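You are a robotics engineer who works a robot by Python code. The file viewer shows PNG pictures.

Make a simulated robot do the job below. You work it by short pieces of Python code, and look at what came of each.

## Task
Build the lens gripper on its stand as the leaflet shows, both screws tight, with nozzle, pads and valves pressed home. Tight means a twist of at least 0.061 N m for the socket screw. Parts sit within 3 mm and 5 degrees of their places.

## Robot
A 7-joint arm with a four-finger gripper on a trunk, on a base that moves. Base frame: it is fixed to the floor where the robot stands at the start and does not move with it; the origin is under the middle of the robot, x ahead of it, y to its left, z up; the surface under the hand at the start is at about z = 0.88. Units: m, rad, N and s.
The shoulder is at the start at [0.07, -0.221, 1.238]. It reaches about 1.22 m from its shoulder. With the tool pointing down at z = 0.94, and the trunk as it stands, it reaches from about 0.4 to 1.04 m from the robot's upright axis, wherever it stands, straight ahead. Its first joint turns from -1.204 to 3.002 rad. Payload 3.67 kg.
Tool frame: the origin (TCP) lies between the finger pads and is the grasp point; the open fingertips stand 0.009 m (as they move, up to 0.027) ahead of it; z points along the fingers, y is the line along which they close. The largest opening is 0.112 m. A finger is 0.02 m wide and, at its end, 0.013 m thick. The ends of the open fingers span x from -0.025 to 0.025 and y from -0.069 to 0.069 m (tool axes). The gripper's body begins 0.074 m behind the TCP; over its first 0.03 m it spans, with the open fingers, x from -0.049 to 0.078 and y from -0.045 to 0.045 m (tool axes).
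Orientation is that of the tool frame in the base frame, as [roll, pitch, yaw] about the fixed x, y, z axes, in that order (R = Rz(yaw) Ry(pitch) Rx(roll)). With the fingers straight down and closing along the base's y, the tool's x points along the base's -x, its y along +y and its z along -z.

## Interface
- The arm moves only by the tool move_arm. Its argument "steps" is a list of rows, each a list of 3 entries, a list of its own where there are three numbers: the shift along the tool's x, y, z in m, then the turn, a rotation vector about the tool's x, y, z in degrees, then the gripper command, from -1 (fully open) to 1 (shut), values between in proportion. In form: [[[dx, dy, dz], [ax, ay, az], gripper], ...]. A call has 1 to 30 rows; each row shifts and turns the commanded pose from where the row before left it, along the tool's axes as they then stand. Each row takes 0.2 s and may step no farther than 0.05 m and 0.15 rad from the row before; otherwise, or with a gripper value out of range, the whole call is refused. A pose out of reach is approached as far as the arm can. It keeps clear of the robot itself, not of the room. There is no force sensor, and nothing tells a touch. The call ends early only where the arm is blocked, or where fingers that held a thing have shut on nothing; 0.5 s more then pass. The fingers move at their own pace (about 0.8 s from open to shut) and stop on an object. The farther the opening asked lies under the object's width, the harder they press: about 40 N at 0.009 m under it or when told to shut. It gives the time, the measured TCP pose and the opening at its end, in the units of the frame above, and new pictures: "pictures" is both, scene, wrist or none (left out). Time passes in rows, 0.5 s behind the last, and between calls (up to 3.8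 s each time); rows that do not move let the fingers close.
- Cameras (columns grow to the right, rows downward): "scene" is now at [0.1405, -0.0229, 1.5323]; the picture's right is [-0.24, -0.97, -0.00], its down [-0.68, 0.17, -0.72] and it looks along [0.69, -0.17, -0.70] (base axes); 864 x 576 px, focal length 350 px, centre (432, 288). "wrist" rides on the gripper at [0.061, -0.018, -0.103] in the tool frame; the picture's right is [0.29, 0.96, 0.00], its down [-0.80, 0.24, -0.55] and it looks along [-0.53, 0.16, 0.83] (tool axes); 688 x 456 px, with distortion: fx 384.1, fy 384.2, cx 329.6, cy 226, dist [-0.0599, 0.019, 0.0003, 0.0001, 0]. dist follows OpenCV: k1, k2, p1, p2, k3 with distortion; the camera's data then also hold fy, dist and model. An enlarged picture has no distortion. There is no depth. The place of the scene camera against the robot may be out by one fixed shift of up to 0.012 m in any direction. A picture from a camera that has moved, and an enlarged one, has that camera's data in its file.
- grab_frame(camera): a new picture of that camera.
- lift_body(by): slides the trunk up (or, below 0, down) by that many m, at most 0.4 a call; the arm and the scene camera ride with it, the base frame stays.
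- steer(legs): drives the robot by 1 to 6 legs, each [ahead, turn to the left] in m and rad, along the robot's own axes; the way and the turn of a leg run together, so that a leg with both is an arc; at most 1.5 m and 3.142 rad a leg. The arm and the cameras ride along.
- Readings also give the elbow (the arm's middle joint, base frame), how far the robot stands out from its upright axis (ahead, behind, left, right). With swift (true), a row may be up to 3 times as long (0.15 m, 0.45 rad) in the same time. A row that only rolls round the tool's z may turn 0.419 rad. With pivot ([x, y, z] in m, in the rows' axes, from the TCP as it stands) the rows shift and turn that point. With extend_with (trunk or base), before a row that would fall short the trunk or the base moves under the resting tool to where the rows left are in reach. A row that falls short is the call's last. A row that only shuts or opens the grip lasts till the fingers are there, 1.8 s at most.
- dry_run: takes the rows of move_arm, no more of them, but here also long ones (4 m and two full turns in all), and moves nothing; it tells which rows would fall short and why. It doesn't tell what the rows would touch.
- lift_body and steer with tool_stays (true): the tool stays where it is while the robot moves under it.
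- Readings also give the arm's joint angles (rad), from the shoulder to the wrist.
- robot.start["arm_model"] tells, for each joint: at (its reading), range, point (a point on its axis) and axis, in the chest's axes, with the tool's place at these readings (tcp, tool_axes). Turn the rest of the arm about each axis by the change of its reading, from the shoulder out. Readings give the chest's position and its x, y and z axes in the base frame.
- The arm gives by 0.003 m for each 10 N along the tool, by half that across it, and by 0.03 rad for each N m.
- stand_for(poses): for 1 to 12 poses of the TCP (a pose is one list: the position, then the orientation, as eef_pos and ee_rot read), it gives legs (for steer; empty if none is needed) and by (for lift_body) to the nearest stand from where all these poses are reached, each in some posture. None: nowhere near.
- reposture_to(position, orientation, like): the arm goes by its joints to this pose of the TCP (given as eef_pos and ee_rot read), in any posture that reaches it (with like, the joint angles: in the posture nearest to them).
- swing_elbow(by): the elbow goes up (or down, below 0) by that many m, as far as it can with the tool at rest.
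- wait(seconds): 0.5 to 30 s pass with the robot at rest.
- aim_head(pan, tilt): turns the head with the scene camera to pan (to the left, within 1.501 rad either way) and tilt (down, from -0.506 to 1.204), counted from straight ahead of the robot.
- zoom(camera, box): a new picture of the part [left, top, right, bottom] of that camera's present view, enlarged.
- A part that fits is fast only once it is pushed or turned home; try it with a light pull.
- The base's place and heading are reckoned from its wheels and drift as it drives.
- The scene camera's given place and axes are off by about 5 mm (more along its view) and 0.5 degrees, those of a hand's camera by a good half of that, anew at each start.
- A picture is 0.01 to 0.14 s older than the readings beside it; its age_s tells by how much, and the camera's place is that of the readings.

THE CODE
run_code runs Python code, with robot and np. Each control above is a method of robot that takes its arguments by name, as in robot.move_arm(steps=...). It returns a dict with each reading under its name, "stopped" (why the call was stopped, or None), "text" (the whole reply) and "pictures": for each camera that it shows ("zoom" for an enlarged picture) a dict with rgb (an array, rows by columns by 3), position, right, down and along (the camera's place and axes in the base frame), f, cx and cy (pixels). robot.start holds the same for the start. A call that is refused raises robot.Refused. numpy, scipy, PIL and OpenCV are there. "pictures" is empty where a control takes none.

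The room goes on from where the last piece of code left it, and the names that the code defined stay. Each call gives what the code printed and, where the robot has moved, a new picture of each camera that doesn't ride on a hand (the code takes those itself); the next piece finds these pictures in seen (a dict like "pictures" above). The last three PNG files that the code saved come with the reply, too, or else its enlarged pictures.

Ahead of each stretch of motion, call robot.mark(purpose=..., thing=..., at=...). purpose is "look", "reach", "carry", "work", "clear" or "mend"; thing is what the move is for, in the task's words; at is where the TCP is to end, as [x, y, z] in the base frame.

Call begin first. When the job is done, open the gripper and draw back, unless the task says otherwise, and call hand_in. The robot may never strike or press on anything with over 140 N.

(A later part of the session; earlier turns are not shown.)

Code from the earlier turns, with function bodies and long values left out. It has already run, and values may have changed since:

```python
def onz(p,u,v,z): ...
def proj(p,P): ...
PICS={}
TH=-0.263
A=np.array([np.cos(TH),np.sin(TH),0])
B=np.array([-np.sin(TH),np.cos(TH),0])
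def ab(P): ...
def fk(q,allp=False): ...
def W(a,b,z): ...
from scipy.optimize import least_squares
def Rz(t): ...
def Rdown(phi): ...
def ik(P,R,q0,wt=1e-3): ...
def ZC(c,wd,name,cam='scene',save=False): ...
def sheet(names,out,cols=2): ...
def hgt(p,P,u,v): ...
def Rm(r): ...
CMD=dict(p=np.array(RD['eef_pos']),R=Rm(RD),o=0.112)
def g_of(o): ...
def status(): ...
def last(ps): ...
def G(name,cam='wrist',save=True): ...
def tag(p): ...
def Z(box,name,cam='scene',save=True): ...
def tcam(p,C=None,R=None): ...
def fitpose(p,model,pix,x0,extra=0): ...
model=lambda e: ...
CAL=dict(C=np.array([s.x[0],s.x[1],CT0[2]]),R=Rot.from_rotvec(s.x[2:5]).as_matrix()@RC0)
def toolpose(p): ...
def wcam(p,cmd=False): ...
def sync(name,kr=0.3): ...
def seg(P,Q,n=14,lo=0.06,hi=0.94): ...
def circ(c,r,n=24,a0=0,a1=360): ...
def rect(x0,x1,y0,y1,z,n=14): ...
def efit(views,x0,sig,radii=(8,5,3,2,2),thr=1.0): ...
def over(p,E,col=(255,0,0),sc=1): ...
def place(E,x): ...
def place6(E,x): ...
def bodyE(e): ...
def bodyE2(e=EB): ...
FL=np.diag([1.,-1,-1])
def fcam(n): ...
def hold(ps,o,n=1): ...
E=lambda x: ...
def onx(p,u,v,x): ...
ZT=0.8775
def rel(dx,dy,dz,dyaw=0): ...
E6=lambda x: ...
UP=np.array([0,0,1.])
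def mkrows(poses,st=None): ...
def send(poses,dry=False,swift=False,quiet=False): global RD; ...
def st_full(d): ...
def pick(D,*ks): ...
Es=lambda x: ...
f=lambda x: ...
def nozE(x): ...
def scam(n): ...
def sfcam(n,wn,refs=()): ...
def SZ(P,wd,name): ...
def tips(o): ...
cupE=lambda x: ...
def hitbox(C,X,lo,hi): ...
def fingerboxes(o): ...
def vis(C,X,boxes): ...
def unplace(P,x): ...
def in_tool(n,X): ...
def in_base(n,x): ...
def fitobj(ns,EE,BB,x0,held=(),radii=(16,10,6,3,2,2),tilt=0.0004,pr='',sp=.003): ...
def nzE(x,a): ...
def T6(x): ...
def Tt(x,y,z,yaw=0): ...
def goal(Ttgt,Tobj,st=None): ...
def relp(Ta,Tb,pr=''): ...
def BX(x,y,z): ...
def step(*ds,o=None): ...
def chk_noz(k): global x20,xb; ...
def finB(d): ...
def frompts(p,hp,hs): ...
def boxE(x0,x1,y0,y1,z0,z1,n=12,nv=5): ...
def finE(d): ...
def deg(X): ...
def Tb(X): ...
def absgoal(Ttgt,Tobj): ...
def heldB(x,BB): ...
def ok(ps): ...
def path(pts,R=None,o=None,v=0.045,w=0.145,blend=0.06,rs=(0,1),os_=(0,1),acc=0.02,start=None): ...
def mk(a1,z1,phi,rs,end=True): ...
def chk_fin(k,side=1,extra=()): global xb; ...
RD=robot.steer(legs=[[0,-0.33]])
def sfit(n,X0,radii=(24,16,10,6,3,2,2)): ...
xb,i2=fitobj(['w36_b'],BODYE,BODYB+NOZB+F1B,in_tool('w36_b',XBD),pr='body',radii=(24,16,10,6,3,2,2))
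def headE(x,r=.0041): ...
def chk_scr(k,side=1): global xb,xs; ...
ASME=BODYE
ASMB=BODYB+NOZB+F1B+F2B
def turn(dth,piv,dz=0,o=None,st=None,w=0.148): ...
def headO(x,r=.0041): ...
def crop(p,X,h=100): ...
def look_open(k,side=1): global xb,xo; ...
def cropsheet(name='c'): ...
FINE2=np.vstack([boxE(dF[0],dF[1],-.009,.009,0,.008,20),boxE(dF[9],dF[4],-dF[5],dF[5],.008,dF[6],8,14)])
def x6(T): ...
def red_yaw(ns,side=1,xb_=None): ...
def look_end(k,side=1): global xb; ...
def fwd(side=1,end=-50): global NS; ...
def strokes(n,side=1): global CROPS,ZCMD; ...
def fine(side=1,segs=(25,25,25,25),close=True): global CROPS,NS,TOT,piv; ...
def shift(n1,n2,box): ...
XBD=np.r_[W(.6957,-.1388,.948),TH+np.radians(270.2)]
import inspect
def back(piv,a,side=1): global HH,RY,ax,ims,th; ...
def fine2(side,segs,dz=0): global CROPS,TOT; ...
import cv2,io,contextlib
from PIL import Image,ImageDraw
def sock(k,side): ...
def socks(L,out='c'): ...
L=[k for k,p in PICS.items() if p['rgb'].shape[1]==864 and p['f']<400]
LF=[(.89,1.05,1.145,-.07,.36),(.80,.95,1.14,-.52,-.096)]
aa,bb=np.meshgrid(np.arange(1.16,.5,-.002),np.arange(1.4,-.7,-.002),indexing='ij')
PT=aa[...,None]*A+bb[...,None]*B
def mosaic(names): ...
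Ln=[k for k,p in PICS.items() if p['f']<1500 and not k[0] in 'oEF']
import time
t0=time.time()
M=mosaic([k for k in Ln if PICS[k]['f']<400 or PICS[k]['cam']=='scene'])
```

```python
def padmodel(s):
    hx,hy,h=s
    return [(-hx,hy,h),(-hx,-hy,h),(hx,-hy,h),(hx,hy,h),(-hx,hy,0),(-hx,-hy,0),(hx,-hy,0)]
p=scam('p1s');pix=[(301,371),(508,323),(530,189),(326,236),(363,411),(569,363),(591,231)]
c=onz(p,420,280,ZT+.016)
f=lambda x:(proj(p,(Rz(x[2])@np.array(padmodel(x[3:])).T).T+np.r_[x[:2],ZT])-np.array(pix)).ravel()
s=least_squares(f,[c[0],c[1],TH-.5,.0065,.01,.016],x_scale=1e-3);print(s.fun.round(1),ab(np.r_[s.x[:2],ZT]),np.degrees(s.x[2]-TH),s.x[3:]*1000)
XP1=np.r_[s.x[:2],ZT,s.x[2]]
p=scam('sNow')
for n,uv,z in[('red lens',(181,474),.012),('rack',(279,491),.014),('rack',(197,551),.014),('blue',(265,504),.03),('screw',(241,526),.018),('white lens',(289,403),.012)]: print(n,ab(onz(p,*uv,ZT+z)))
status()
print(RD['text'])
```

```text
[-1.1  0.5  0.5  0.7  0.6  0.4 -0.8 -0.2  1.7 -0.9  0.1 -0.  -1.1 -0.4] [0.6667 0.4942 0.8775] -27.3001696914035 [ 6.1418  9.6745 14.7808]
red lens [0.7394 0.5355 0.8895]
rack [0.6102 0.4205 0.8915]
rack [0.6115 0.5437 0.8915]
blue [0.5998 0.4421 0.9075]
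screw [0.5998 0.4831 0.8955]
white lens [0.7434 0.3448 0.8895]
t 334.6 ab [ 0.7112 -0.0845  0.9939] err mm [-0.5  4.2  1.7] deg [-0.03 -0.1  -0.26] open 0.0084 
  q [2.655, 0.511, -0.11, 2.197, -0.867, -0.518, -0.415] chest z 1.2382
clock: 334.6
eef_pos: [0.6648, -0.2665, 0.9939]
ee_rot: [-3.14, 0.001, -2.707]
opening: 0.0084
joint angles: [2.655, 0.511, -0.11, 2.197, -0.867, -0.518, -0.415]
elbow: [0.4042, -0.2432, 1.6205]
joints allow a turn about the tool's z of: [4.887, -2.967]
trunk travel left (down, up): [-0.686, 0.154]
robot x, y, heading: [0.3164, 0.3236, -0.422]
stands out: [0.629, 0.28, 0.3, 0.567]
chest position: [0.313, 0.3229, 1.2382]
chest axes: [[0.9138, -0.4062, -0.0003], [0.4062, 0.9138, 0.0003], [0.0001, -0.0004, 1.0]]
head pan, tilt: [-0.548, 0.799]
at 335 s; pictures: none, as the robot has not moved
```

```python
G('w60',save=False);c0=dict(CMD);sync('w60')
PG=np.array([.0175,0,-.0330])   # pad's bottom centre in the flipped tool frame
Rp=Rdown(152.7);Pp=XP1[:3]-Rp@FL@PG
ps0=hold([],.014,2)
ps=ps0+path([CMD['p']+UP*.075,W(.775,.19,1.06),Pp+UP*.11,Pp+UP*.028],R=Rp,o=.032,rs=(.2,.9),os_=(.2,.7),start=last(ps0),blend=.08,acc=.012)
print(len(ps),ok(ps))
print([ (ab(p)).round(3).tolist() for p,_,_ in ps[:9]])
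```

```text
24 every row is in reach
[[0.711, -0.084, 0.994], [0.711, -0.084, 0.994], [0.711, -0.084, 1.002], [0.711, -0.084, 1.015], [0.711, -0.084, 1.035], [0.714, -0.071, 1.055], [0.721, -0.043, 1.065], [0.729, -0.007, 1.066], [0.739, 0.035, 1.065]]
at 335 s; pictures: scene
```

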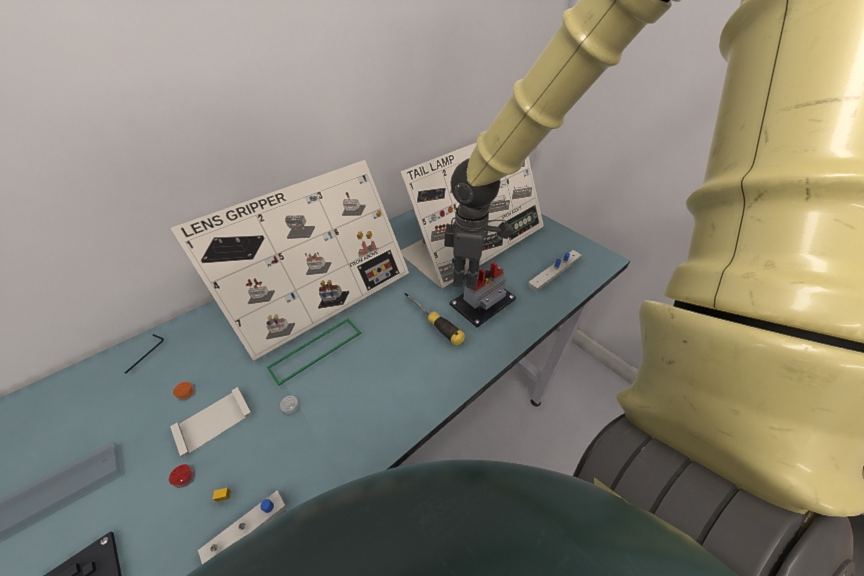

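```python
robot.mark(purpose='look',thing='pads',at=list(map(float,CMD['p'])))
r=robot.aim_head(pan=0.7,tilt=0.75);RD=r
p=G('sL','scene',False)
for i,(a_,b_) in enumerate([(.65,1.15),(.95,1.15),(.68,.8),(.98,.8)]): SZ(W(a_,b_,ZT),230,'sL%d'%i)
sheet(['sL%d'%i for i in range(4)],'a')
```

```text
at 336 s; pictures: scene, a.png
```

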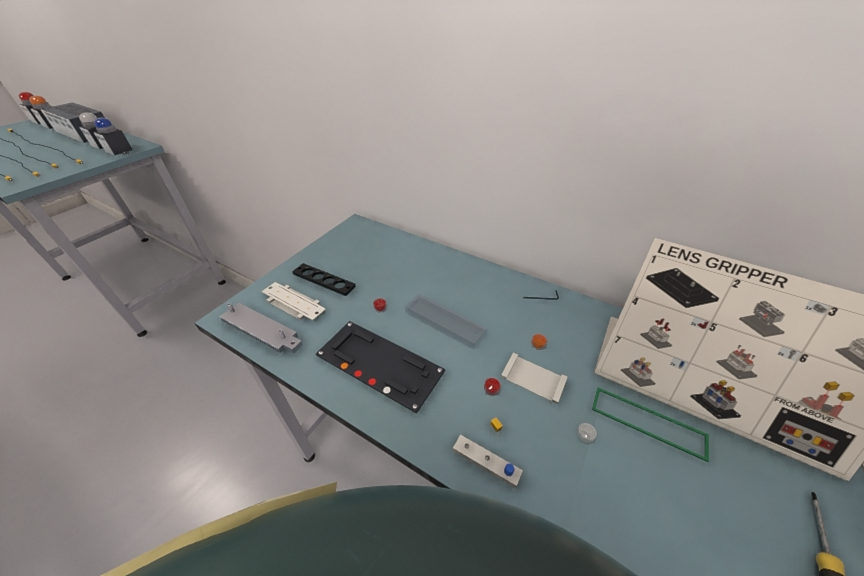

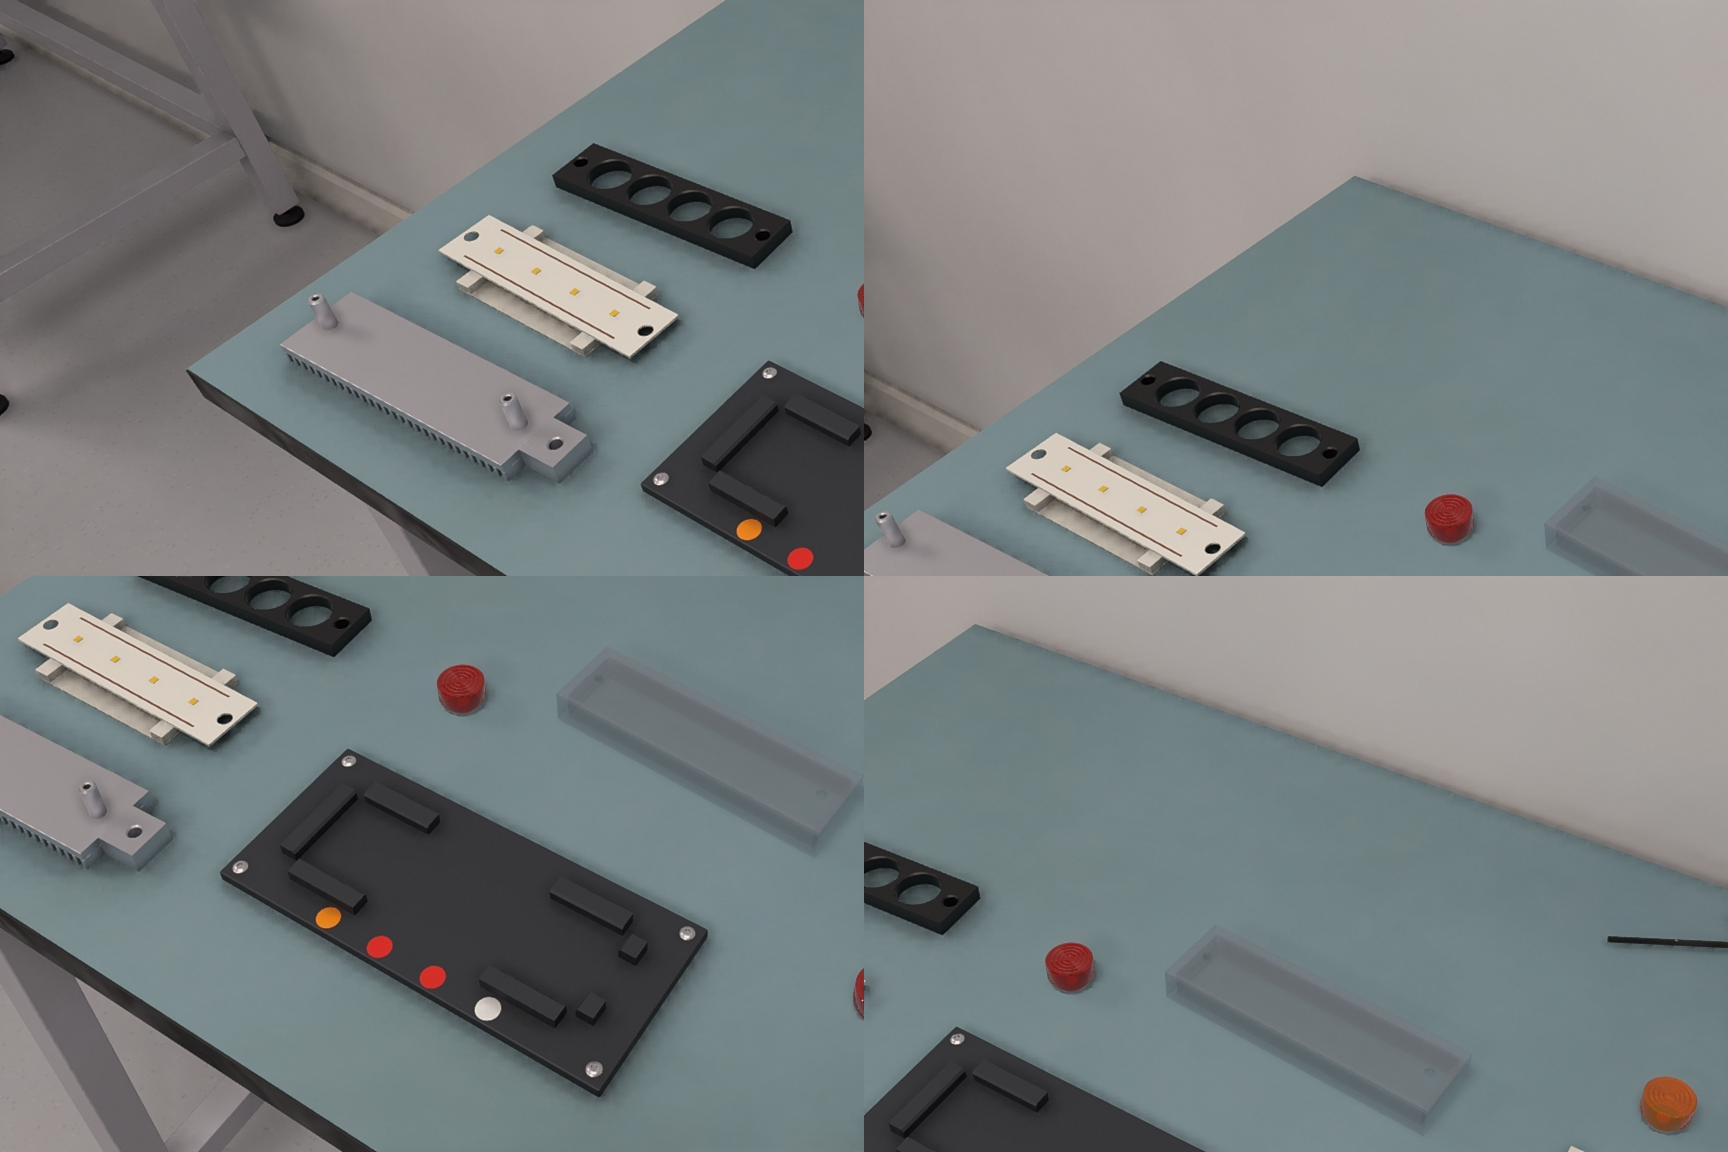

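```python
ZC((60,150),130,'t2','scene')
robot.mark(purpose='reach',thing='first yellow pad',at=list(map(float,Pp)))
send(ps)
G('w61',save=False);c=proj(wcam('w61'),XP1[:3]+UP*.008);ZC(c,150,'w61z','wrist');SZ(XP1[:3]+UP*.02,90,'s61')
PH=(.0062,.0097,.015)
PADE=boxE(-PH[0],PH[0],-PH[1],PH[1],0,PH[2]);PADB=[((-PH[0]+.0002,-PH[1]+.0002,.0002),(PH[0]-.0002,PH[1]-.0002,PH[2]-.0002))]
xp,im=fitobj(['w61z'],PADE,PADB,in_tool('w61z',XP1),radii=(40,25,16,10,6,3,2,2),pr='pad',sp=.003)
sheet(['w61']+im+['s61','t2'],'a')
```

```text
t 344.2 ab [0.6879 0.4866 0.9372] err mm [ 5.6  0.4 -1.3] deg [-0.02 -0.12 -0.69] open 0.0326 
  q [2.251, -0.133, 0.862, 2.135, -1.18, -0.621, 2.135] chest z 1.2396
pad tool mm [ 22.09   6.52 -60.49] deg [-178.95   -0.01   -0.06] (85, 0.23) | table [0.6655 0.4911 0.877 ] 333.16
at 344 s; pictures: scene, a.png
```

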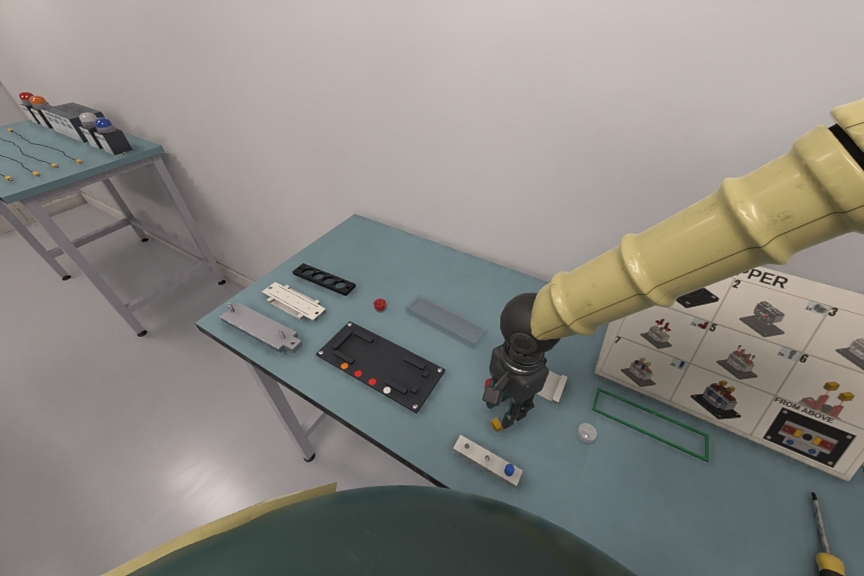

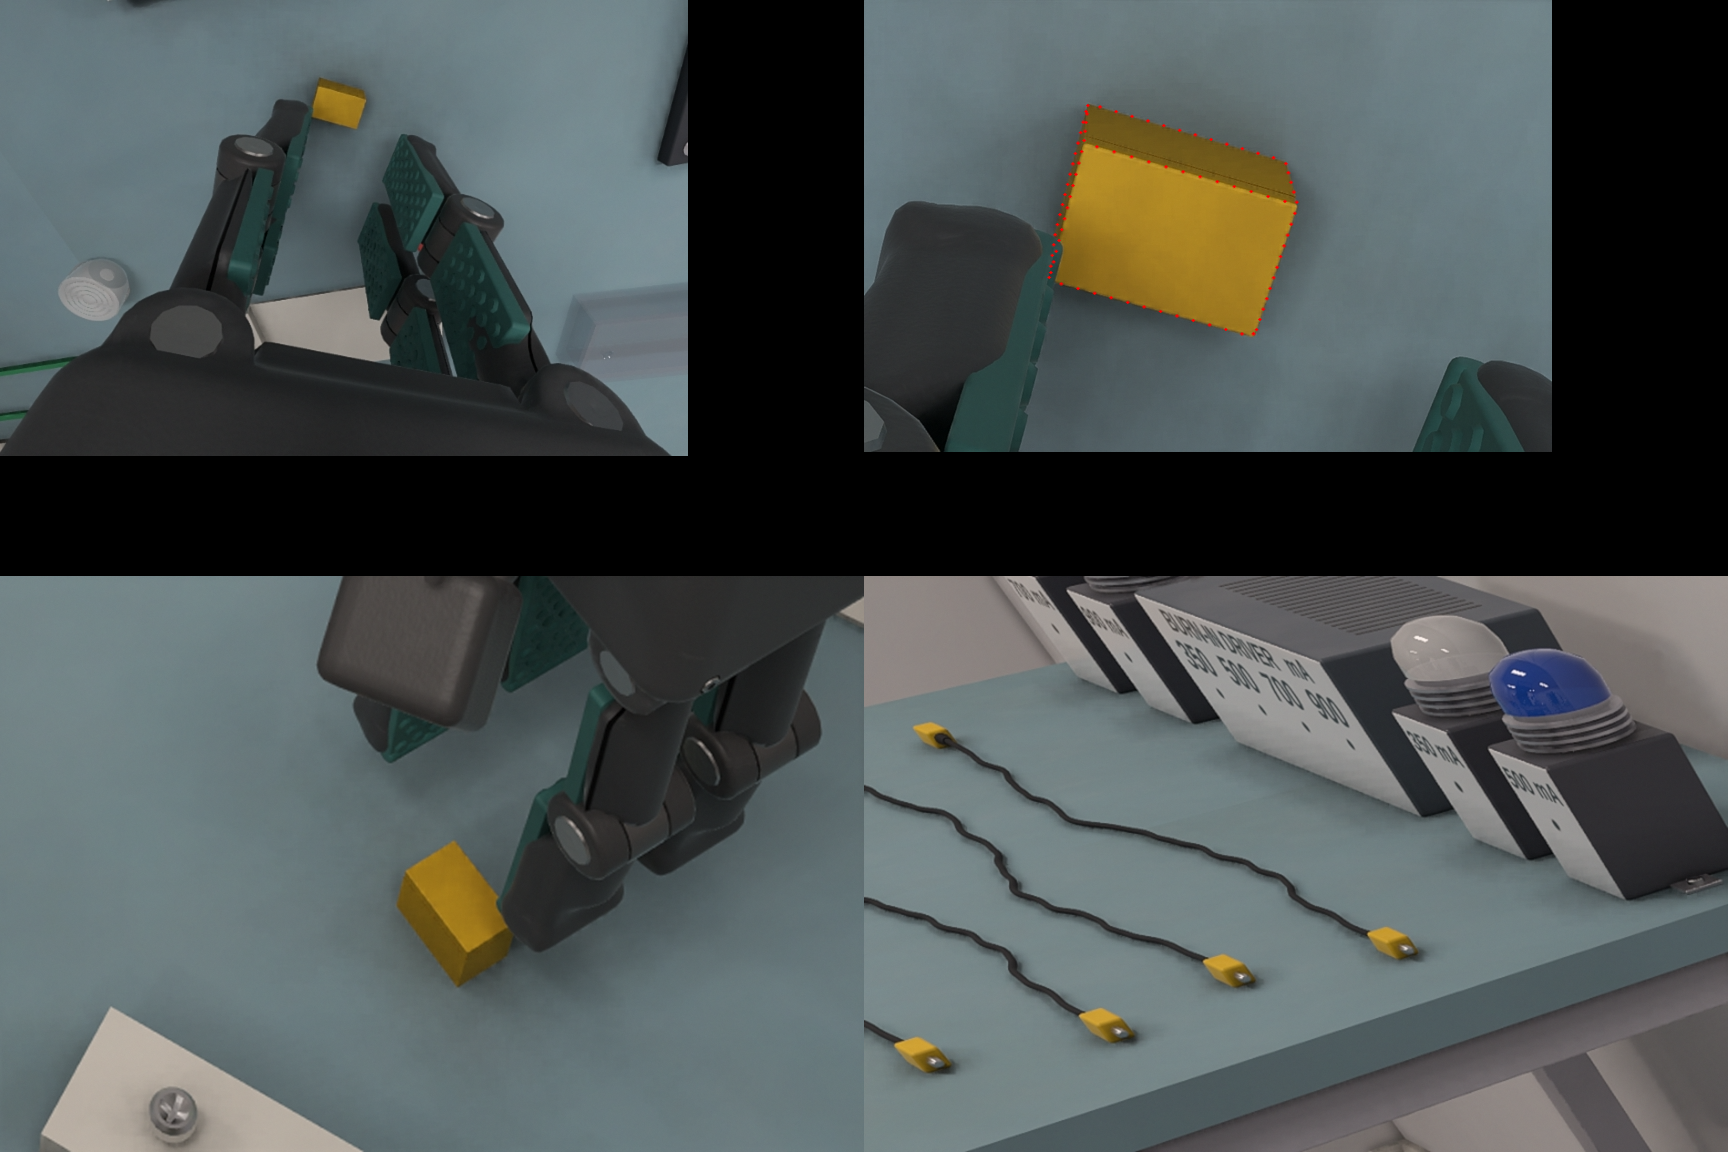

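```python
sync('w61')
PG=np.array([.0165,.00015,-.0318])
P,R=goal(Tt(*xp[:3],xp[3]+np.pi),Tt(*PG))
send(path([P+UP*.014,P],R=R,rs=(0,.6),acc=.006))
ZC((345,150),190,'w62z','wrist')
xp,im=fitobj(['w62z'],PADE,PADB,np.r_[PG,0,0,0],radii=(25,16,10,6,3,2,2),pr='pad',sp=.002)
SZ(XP1[:3]+UP*.01,60,'s62');sheet(im+['s62'],'a')
```

```text
t 345.5 ab [0.681  0.4831 0.909 ] err mm [ 0.7 -0.7  0.2] deg [ 0.09 -0.03 -0.59] open 0.0326 
  q [2.232, -0.173, 0.82, 2.143, -1.239, -0.565, 2.18] chest z 1.2384
pad tool mm [ 17.65  -1.   -31.65] deg [0.19 0.   0.  ] (87, 0.25) | table [0.6658 0.4924 0.8771] 153.16
at 346 s; pictures: scene, a.png
```

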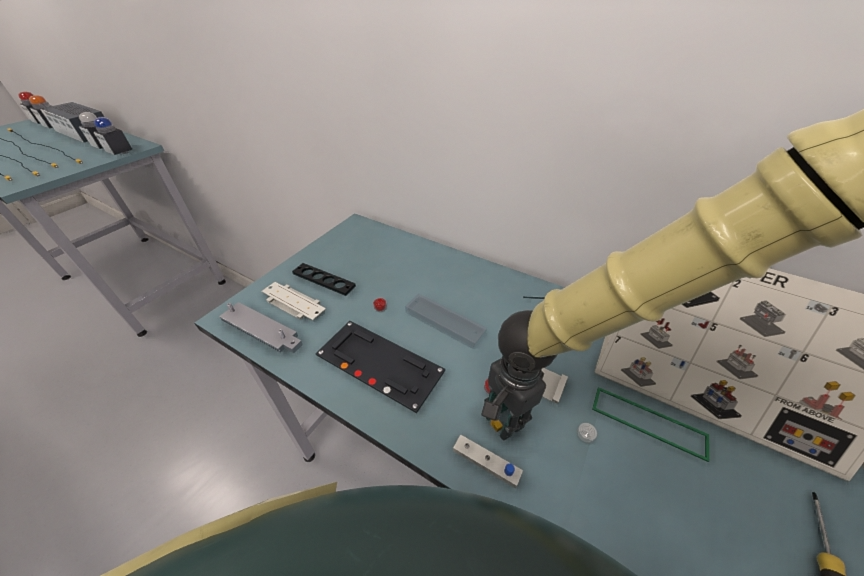

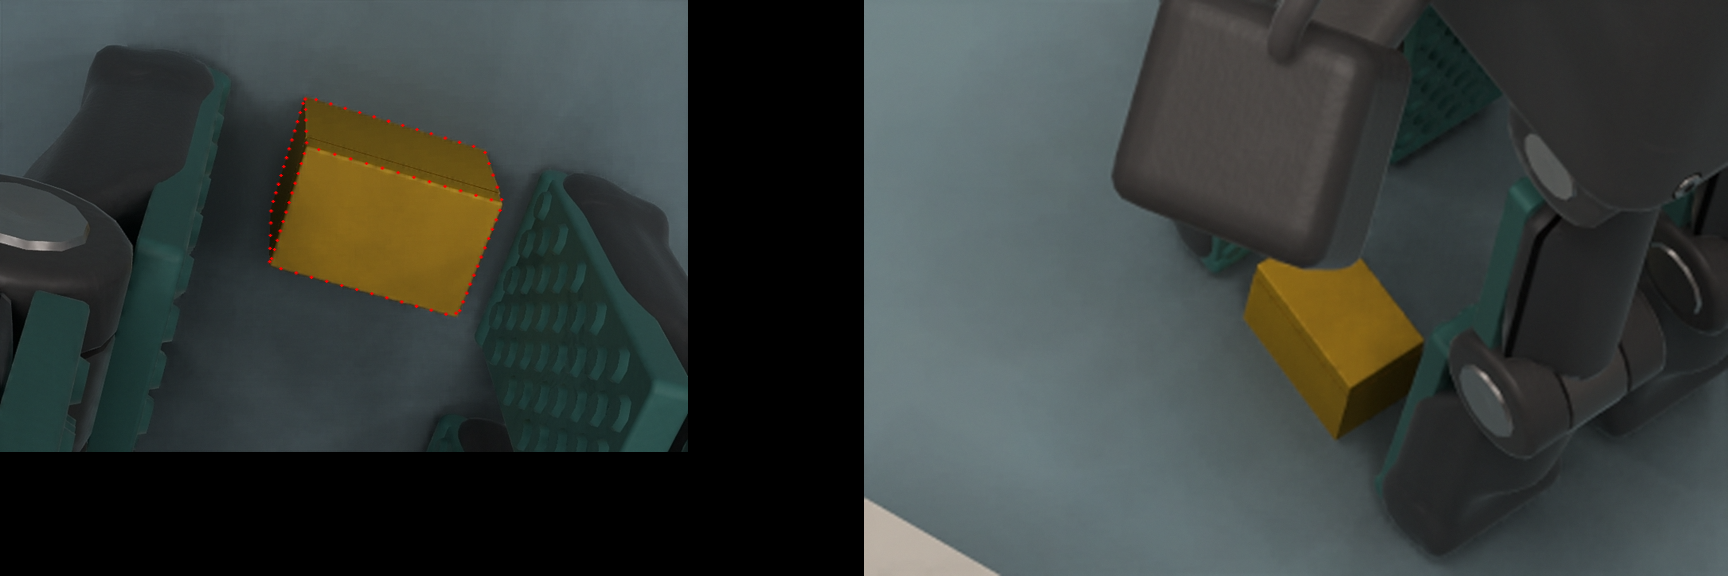

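```python
P,R=rel(.0005,-.0007,0)
ps=hold([(P,R,0.)],0.,2)
send(ps,quiet=True)
ZC((345,150),190,'w63z','wrist')
xp,im=fitobj(['w63z'],PADE,PADB,np.r_[PG,0,0,0],radii=(25,16,10,6,3,2,2),pr='pad',sp=.002,tilt=.02)
SZ(XP1[:3]+UP*.01,60,'s63');sheet(im+['s63'],'a');status()
# post tops in the body frame
def postT(side,yaw,dx=.0005): return Tt(side*.041,0,.048,0 if side>0 else np.pi)@Tt(dx,0,0,np.radians(yaw))@Tt(-.023,0,0)
print(postT(1,2.8)[:3,3],FINE2[:,0].min(0),FINE2[:,0].max(0))
x,_=red_yaw(['F15_90b','F15_90f'],1);TPR=Tt(.029,0,.008)@Tt(*x)@Tt(-.011,0,.040);print(TPR[:3,3])
x,_=red_yaw(['F115_42b','F115_42f'],-1);TPL=Tt(-.029,0,.008,np.pi)@Tt(*x)@Tt(-.011,0,.040);print(TPL[:3,3])
```

```text
pad tool mm [ 16.76  -0.12 -31.11] deg [0.16 0.07 0.04] (31, 0.02) | table [0.6644 0.4916 0.8779] 153.15
t 346.5 ab [0.6792 0.484  0.9084] err mm [-0.9 -0.6 -0.4] deg [ 0.09 -0.03 -0.59] open 0.0197 
  q [2.232, -0.175, 0.822, 2.143, -1.239, -0.565, 2.18] chest z 1.2384
[ 0.0185 -0.0011  0.048 ] [-0.0144 -0.009   0.    ] [0.0189 0.009  0.0399]
body tool mm [ 53.06  25.79 -45.77] deg [-141.15   -0.17   -0.01] (115, 0.02) | table [ 0.6945 -0.1386  0.9485] 270.34
   red finger mm [ 0.53 -0.04 -0.22] yaw 2.21 (209, 0.48)
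[ 0.0185 -0.0005  0.0478]
body tool mm [ 47.38  31.59 -45.69] deg [50.06 -0.07 -0.07] (138, 0.27) | table [ 0.6952 -0.1391  0.948 ] 269.98
   red finger mm [ 0.44 -0.23 -0.25] yaw 0.3 (221, 0.33)
[-0.0184  0.0003  0.0477]
at 347 s; pictures: scene, a.png
```

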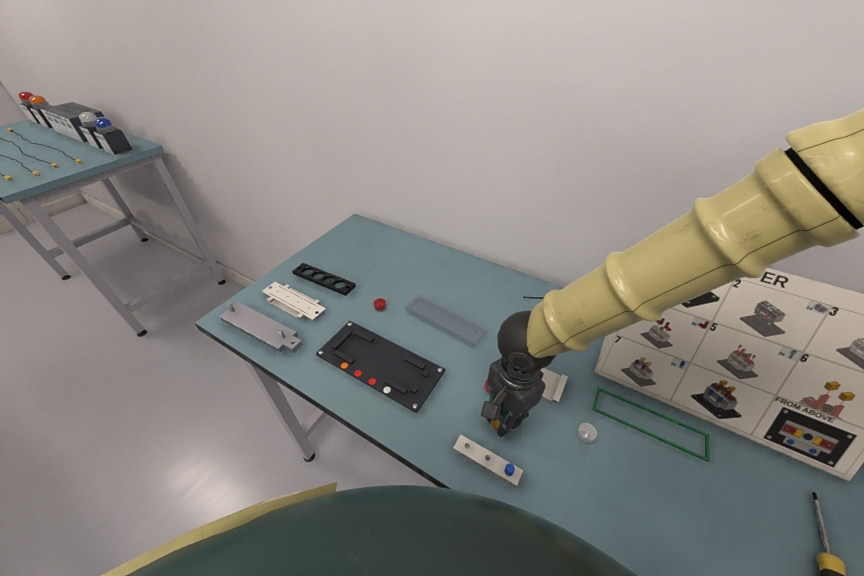

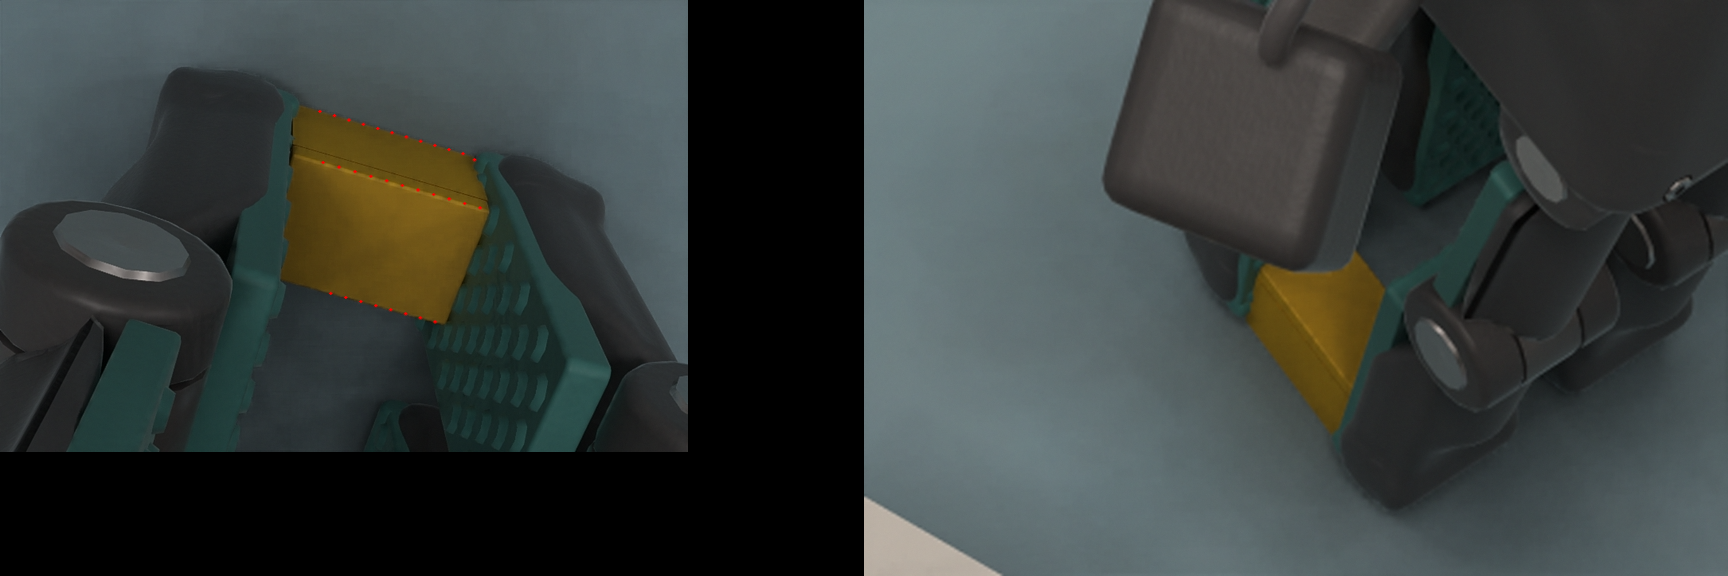

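```python
sync('w63z');XH=xp.copy();XH[1]=.00015
P,R=absgoal(Tb(XBD)@TPR@Tt(0,0,.016,np.pi),T6(XH))
print(ab(P))
ps=path([CMD['p']+UP*.11,W(.775,.19,1.08),P+UP*.05,P],R=R,rs=(.3,.92),blend=.08,acc=.010)
print(len(ps),ok(ps))
robot.mark(purpose='carry',thing='first yellow pad',at=list(map(float,P-UP*.028)))
send(ps)
RD=robot.aim_head(pan=-0.55,tilt=0.8)
POSTE=np.vstack([boxE(-.0034,.0034,-.0069,.0069,-.03,-.0001,n=8,nv=14)])
def look_pad(k,side,TP):
    global xb,xp,Tpost
    ZC((345,130),190,k+'f','wrist');ZC((340,130),400,k+'b','wrist')
    xp,i1=fitobj([k+'f'],PADE,PADB,XH,radii=(6,3,2,2),pr='pad',sp=.001,tilt=.02);xp[1]=.00015
    xb,i2=fitobj([k+'b'],ASME,ASMB,in_tool(k+'b',XBD),held=heldB(xp,PADB),pr='body',radii=(12,8,6,3,2,2))
    Tpost=T6(xb)@TP@Tt(0,0,0,np.pi);relp(Tpost,T6(xp),'pad on post')
    SZ((Tb(XBD)@TP)[:3,3],36,k+'s')
    x_=x6(Tpost);p=fcam(k+'f');m=vis(p['position'],place6(POSTE[:,0],x_),heldB(xp,PADB))
    return [over(p,np.vstack([place6(POSTE[m],x_)]))]+i2+[k+'s']+i1
sheet(look_pad('p64',1,TPR),'a')
```

```text
[ 0.6961 -0.1741  1.0429]
26 every row is in reach
t 352.3 ab [ 0.6946 -0.1736  1.0412] err mm [-1.5  0.5 -1.7] deg [-0.22  0.16 -0.05] open 0.0197 
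  q [2.887, 1.037, -0.016, 2.114, -1.241, -1.07, 1.901] chest z 1.2384
pad tool mm [ 16.84   0.03 -30.62] deg [0.13 0.04 0.15] (31, 0.05) | table [ 0.6939 -0.1571  1.011 ] 92.36
body tool mm [ 34.79  -1.73 -93.5 ] deg [178.35  -0.06  -0.08] (121, 0.2) | table [ 0.695  -0.1392  0.9481] 270.58
pad on post rel mm [ 0.67  0.82 15.12] deg [ 0.1   0.23 -0.43]
at 354 s; pictures: scene, a.png
```

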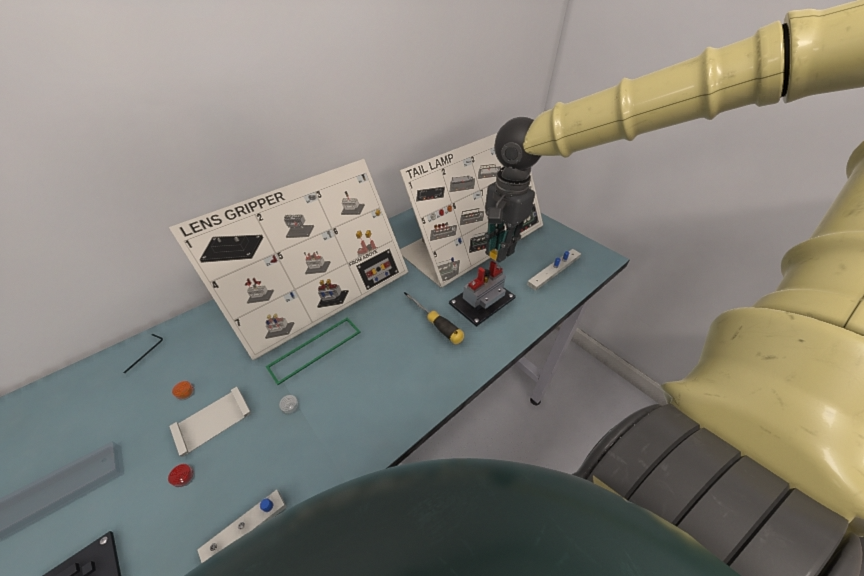

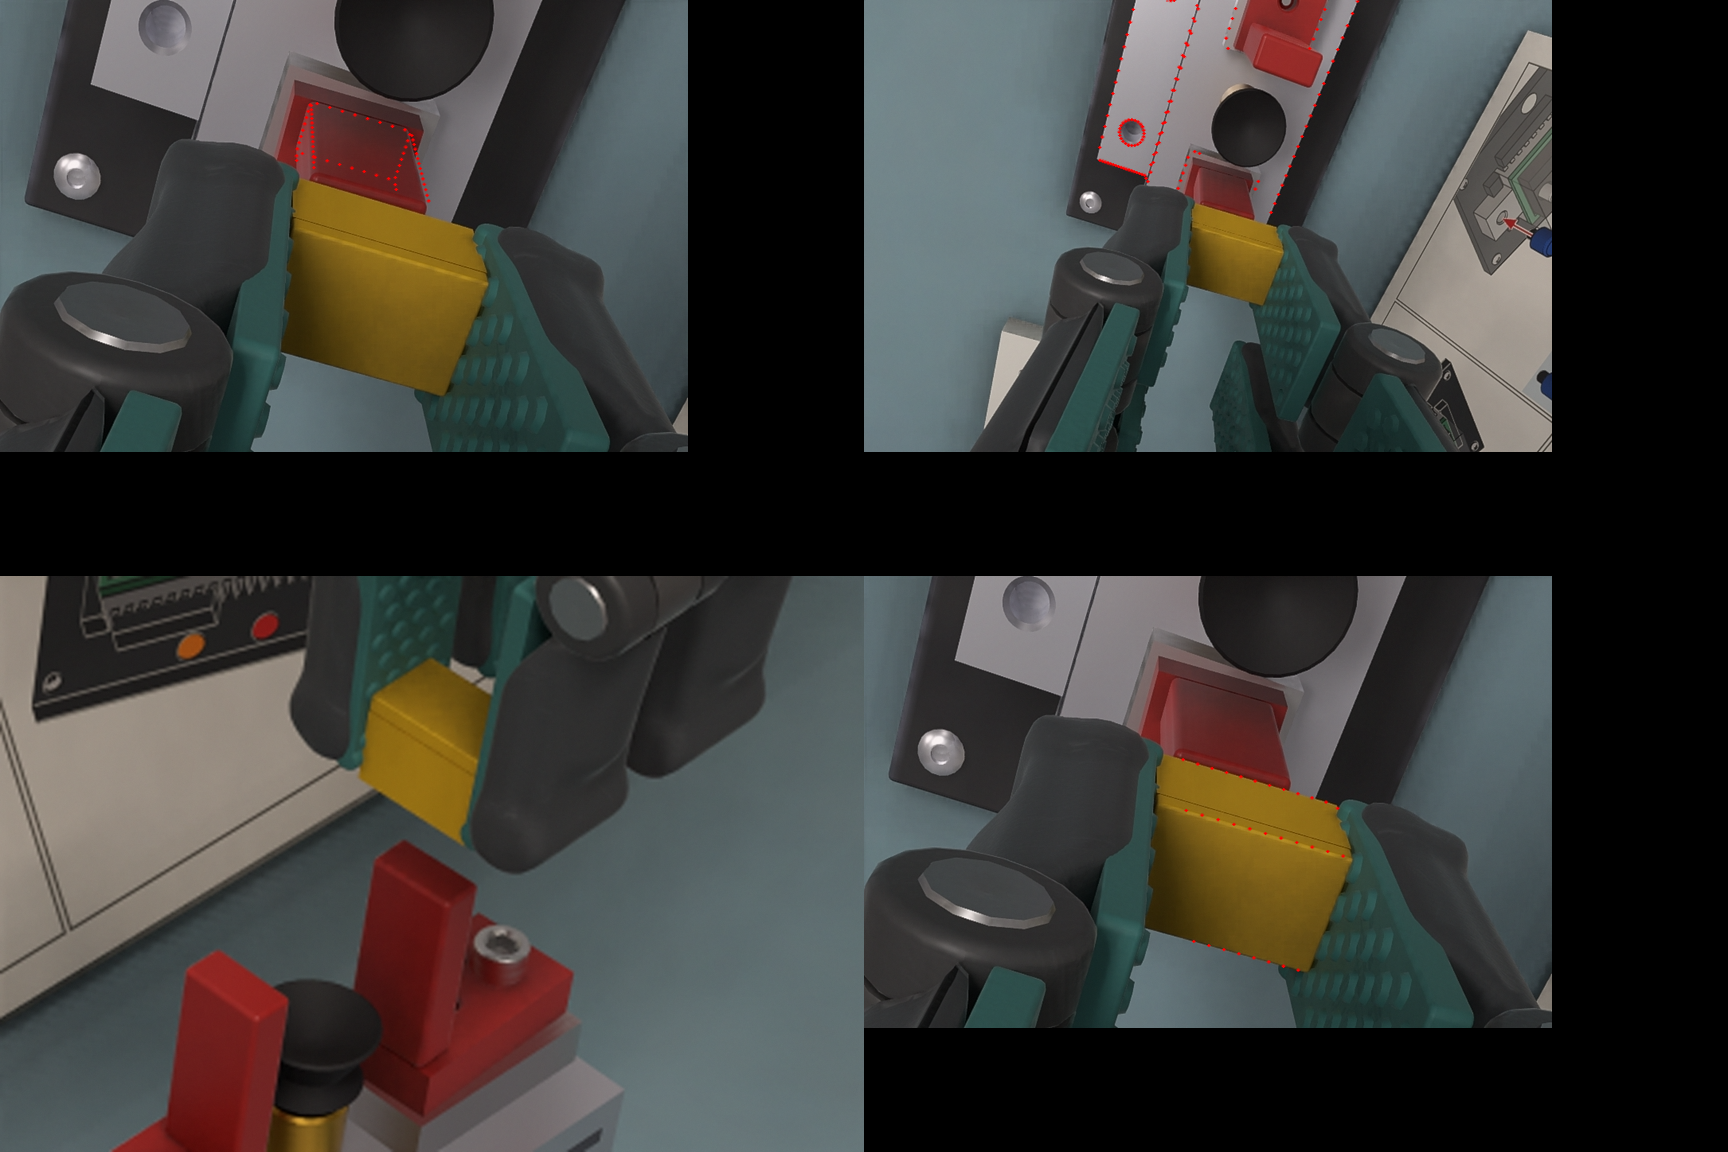

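```python
sync('p64f')
P,R=goal(Tpost@Tt(0,.0001,.0025),T6(xp))
R=goal(Tt(0,0,0,x6(Tpost)[3]-xp[3]),np.eye(4))[1]
send(path([P],R=R,acc=.003))
sheet(look_pad('p65',1,TPR),'a')
```

```text
t 355.5 ab [ 0.6944 -0.1753  1.0286] err mm [-1.2 -0.7 -0.4] deg [-0.18  0.12 -0.48] open 0.0197 
  q [2.862, 1.037, -0.017, 2.114, -1.257, -1.047, 1.906] chest z 1.2384
pad tool mm [ 16.83   0.02 -30.64] deg [0.06 0.11 0.17] (31, 0.02) | table [ 0.6939 -0.158   0.9977] 92.32
body tool mm [ 36.03  -1.34 -81.  ] deg [178.39  -0.07  -0.1 ] (109, 0.13) | table [ 0.6944 -0.1388  0.9473] 270.66
pad on post rel mm [-0.58  0.46  2.62] deg [ 0.18  0.28 -0.54]
at 356 s; pictures: scene, a.png
```

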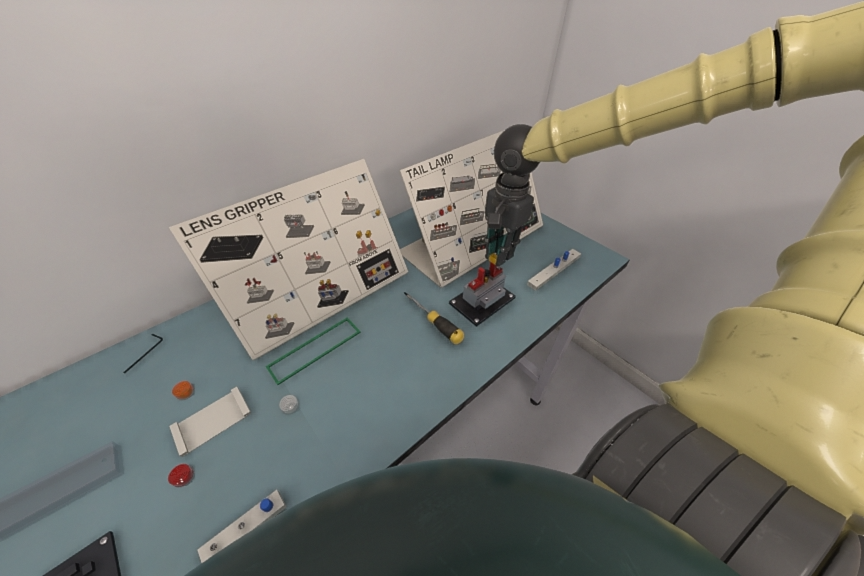

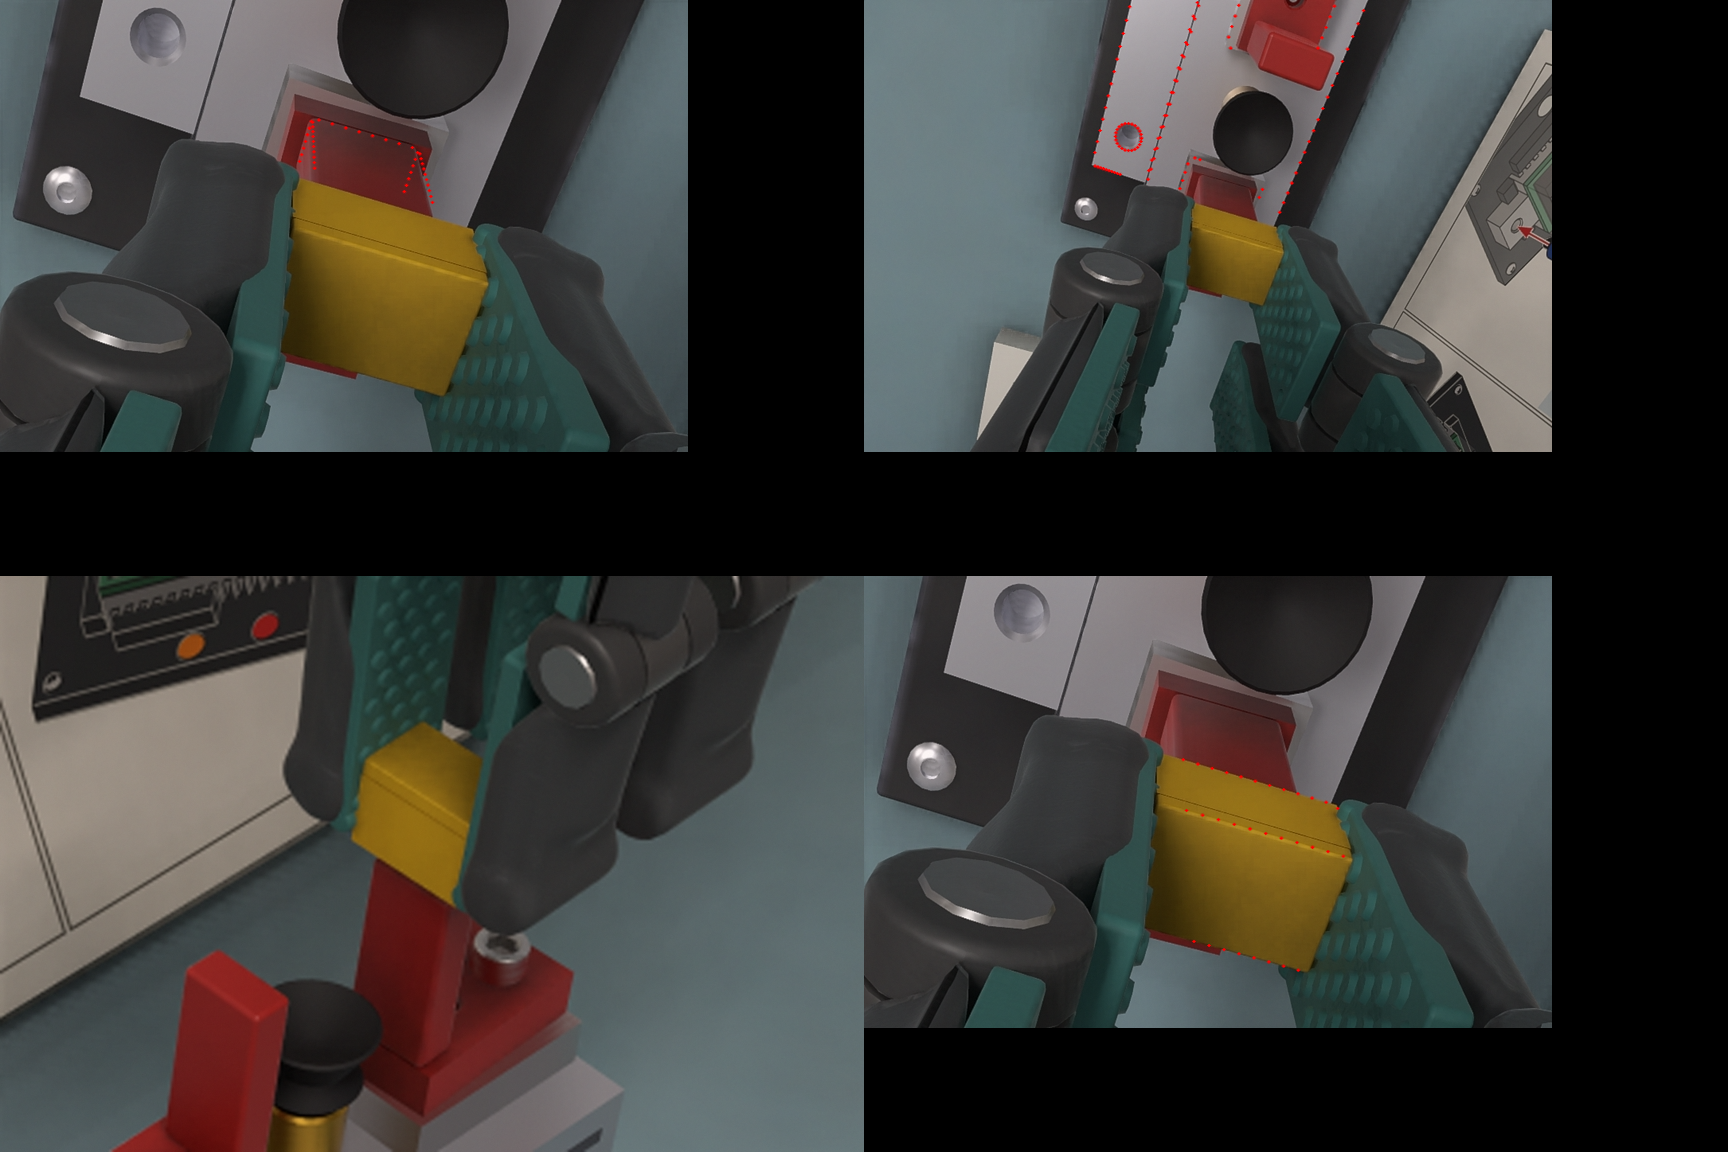

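```python
P1,R=rel(.0006,-.0004,-.0012,np.radians(.5));P2,_=rel(.0006,-.0004,-.0035);P3,_=rel(.0006,-.0004,-.006)
send([(P1,R,0.),(P2,R,0.),(P3,R,0.)])
sheet(look_pad('p66',1,TPR),'a')
```

```text
t 356.5 ab [ 0.6957 -0.1743  1.023 ] err mm [-0.1 -0.3  0. ] deg [ 0.05  0.13 -0.35] open 0.0197 
  q [2.847, 1.049, -0.007, 2.112, -1.271, -1.047, 1.906] chest z 1.239
pad tool mm [ 16.79  -0.04 -30.76] deg [0.05 0.05 0.19] (31, 0.02) | table [ 0.6942 -0.1573  0.992 ] 92.86
body tool mm [ 35.57  -1.21 -75.17] deg [177.87  -0.12   0.06] (110, 0.04) | table [ 0.6944 -0.1384  0.9476] 270.69
pad on post rel mm [-0.32  0.11 -3.4 ] deg [ 0.17  0.12 -0.03]
at 356 s; pictures: scene, a.png
```

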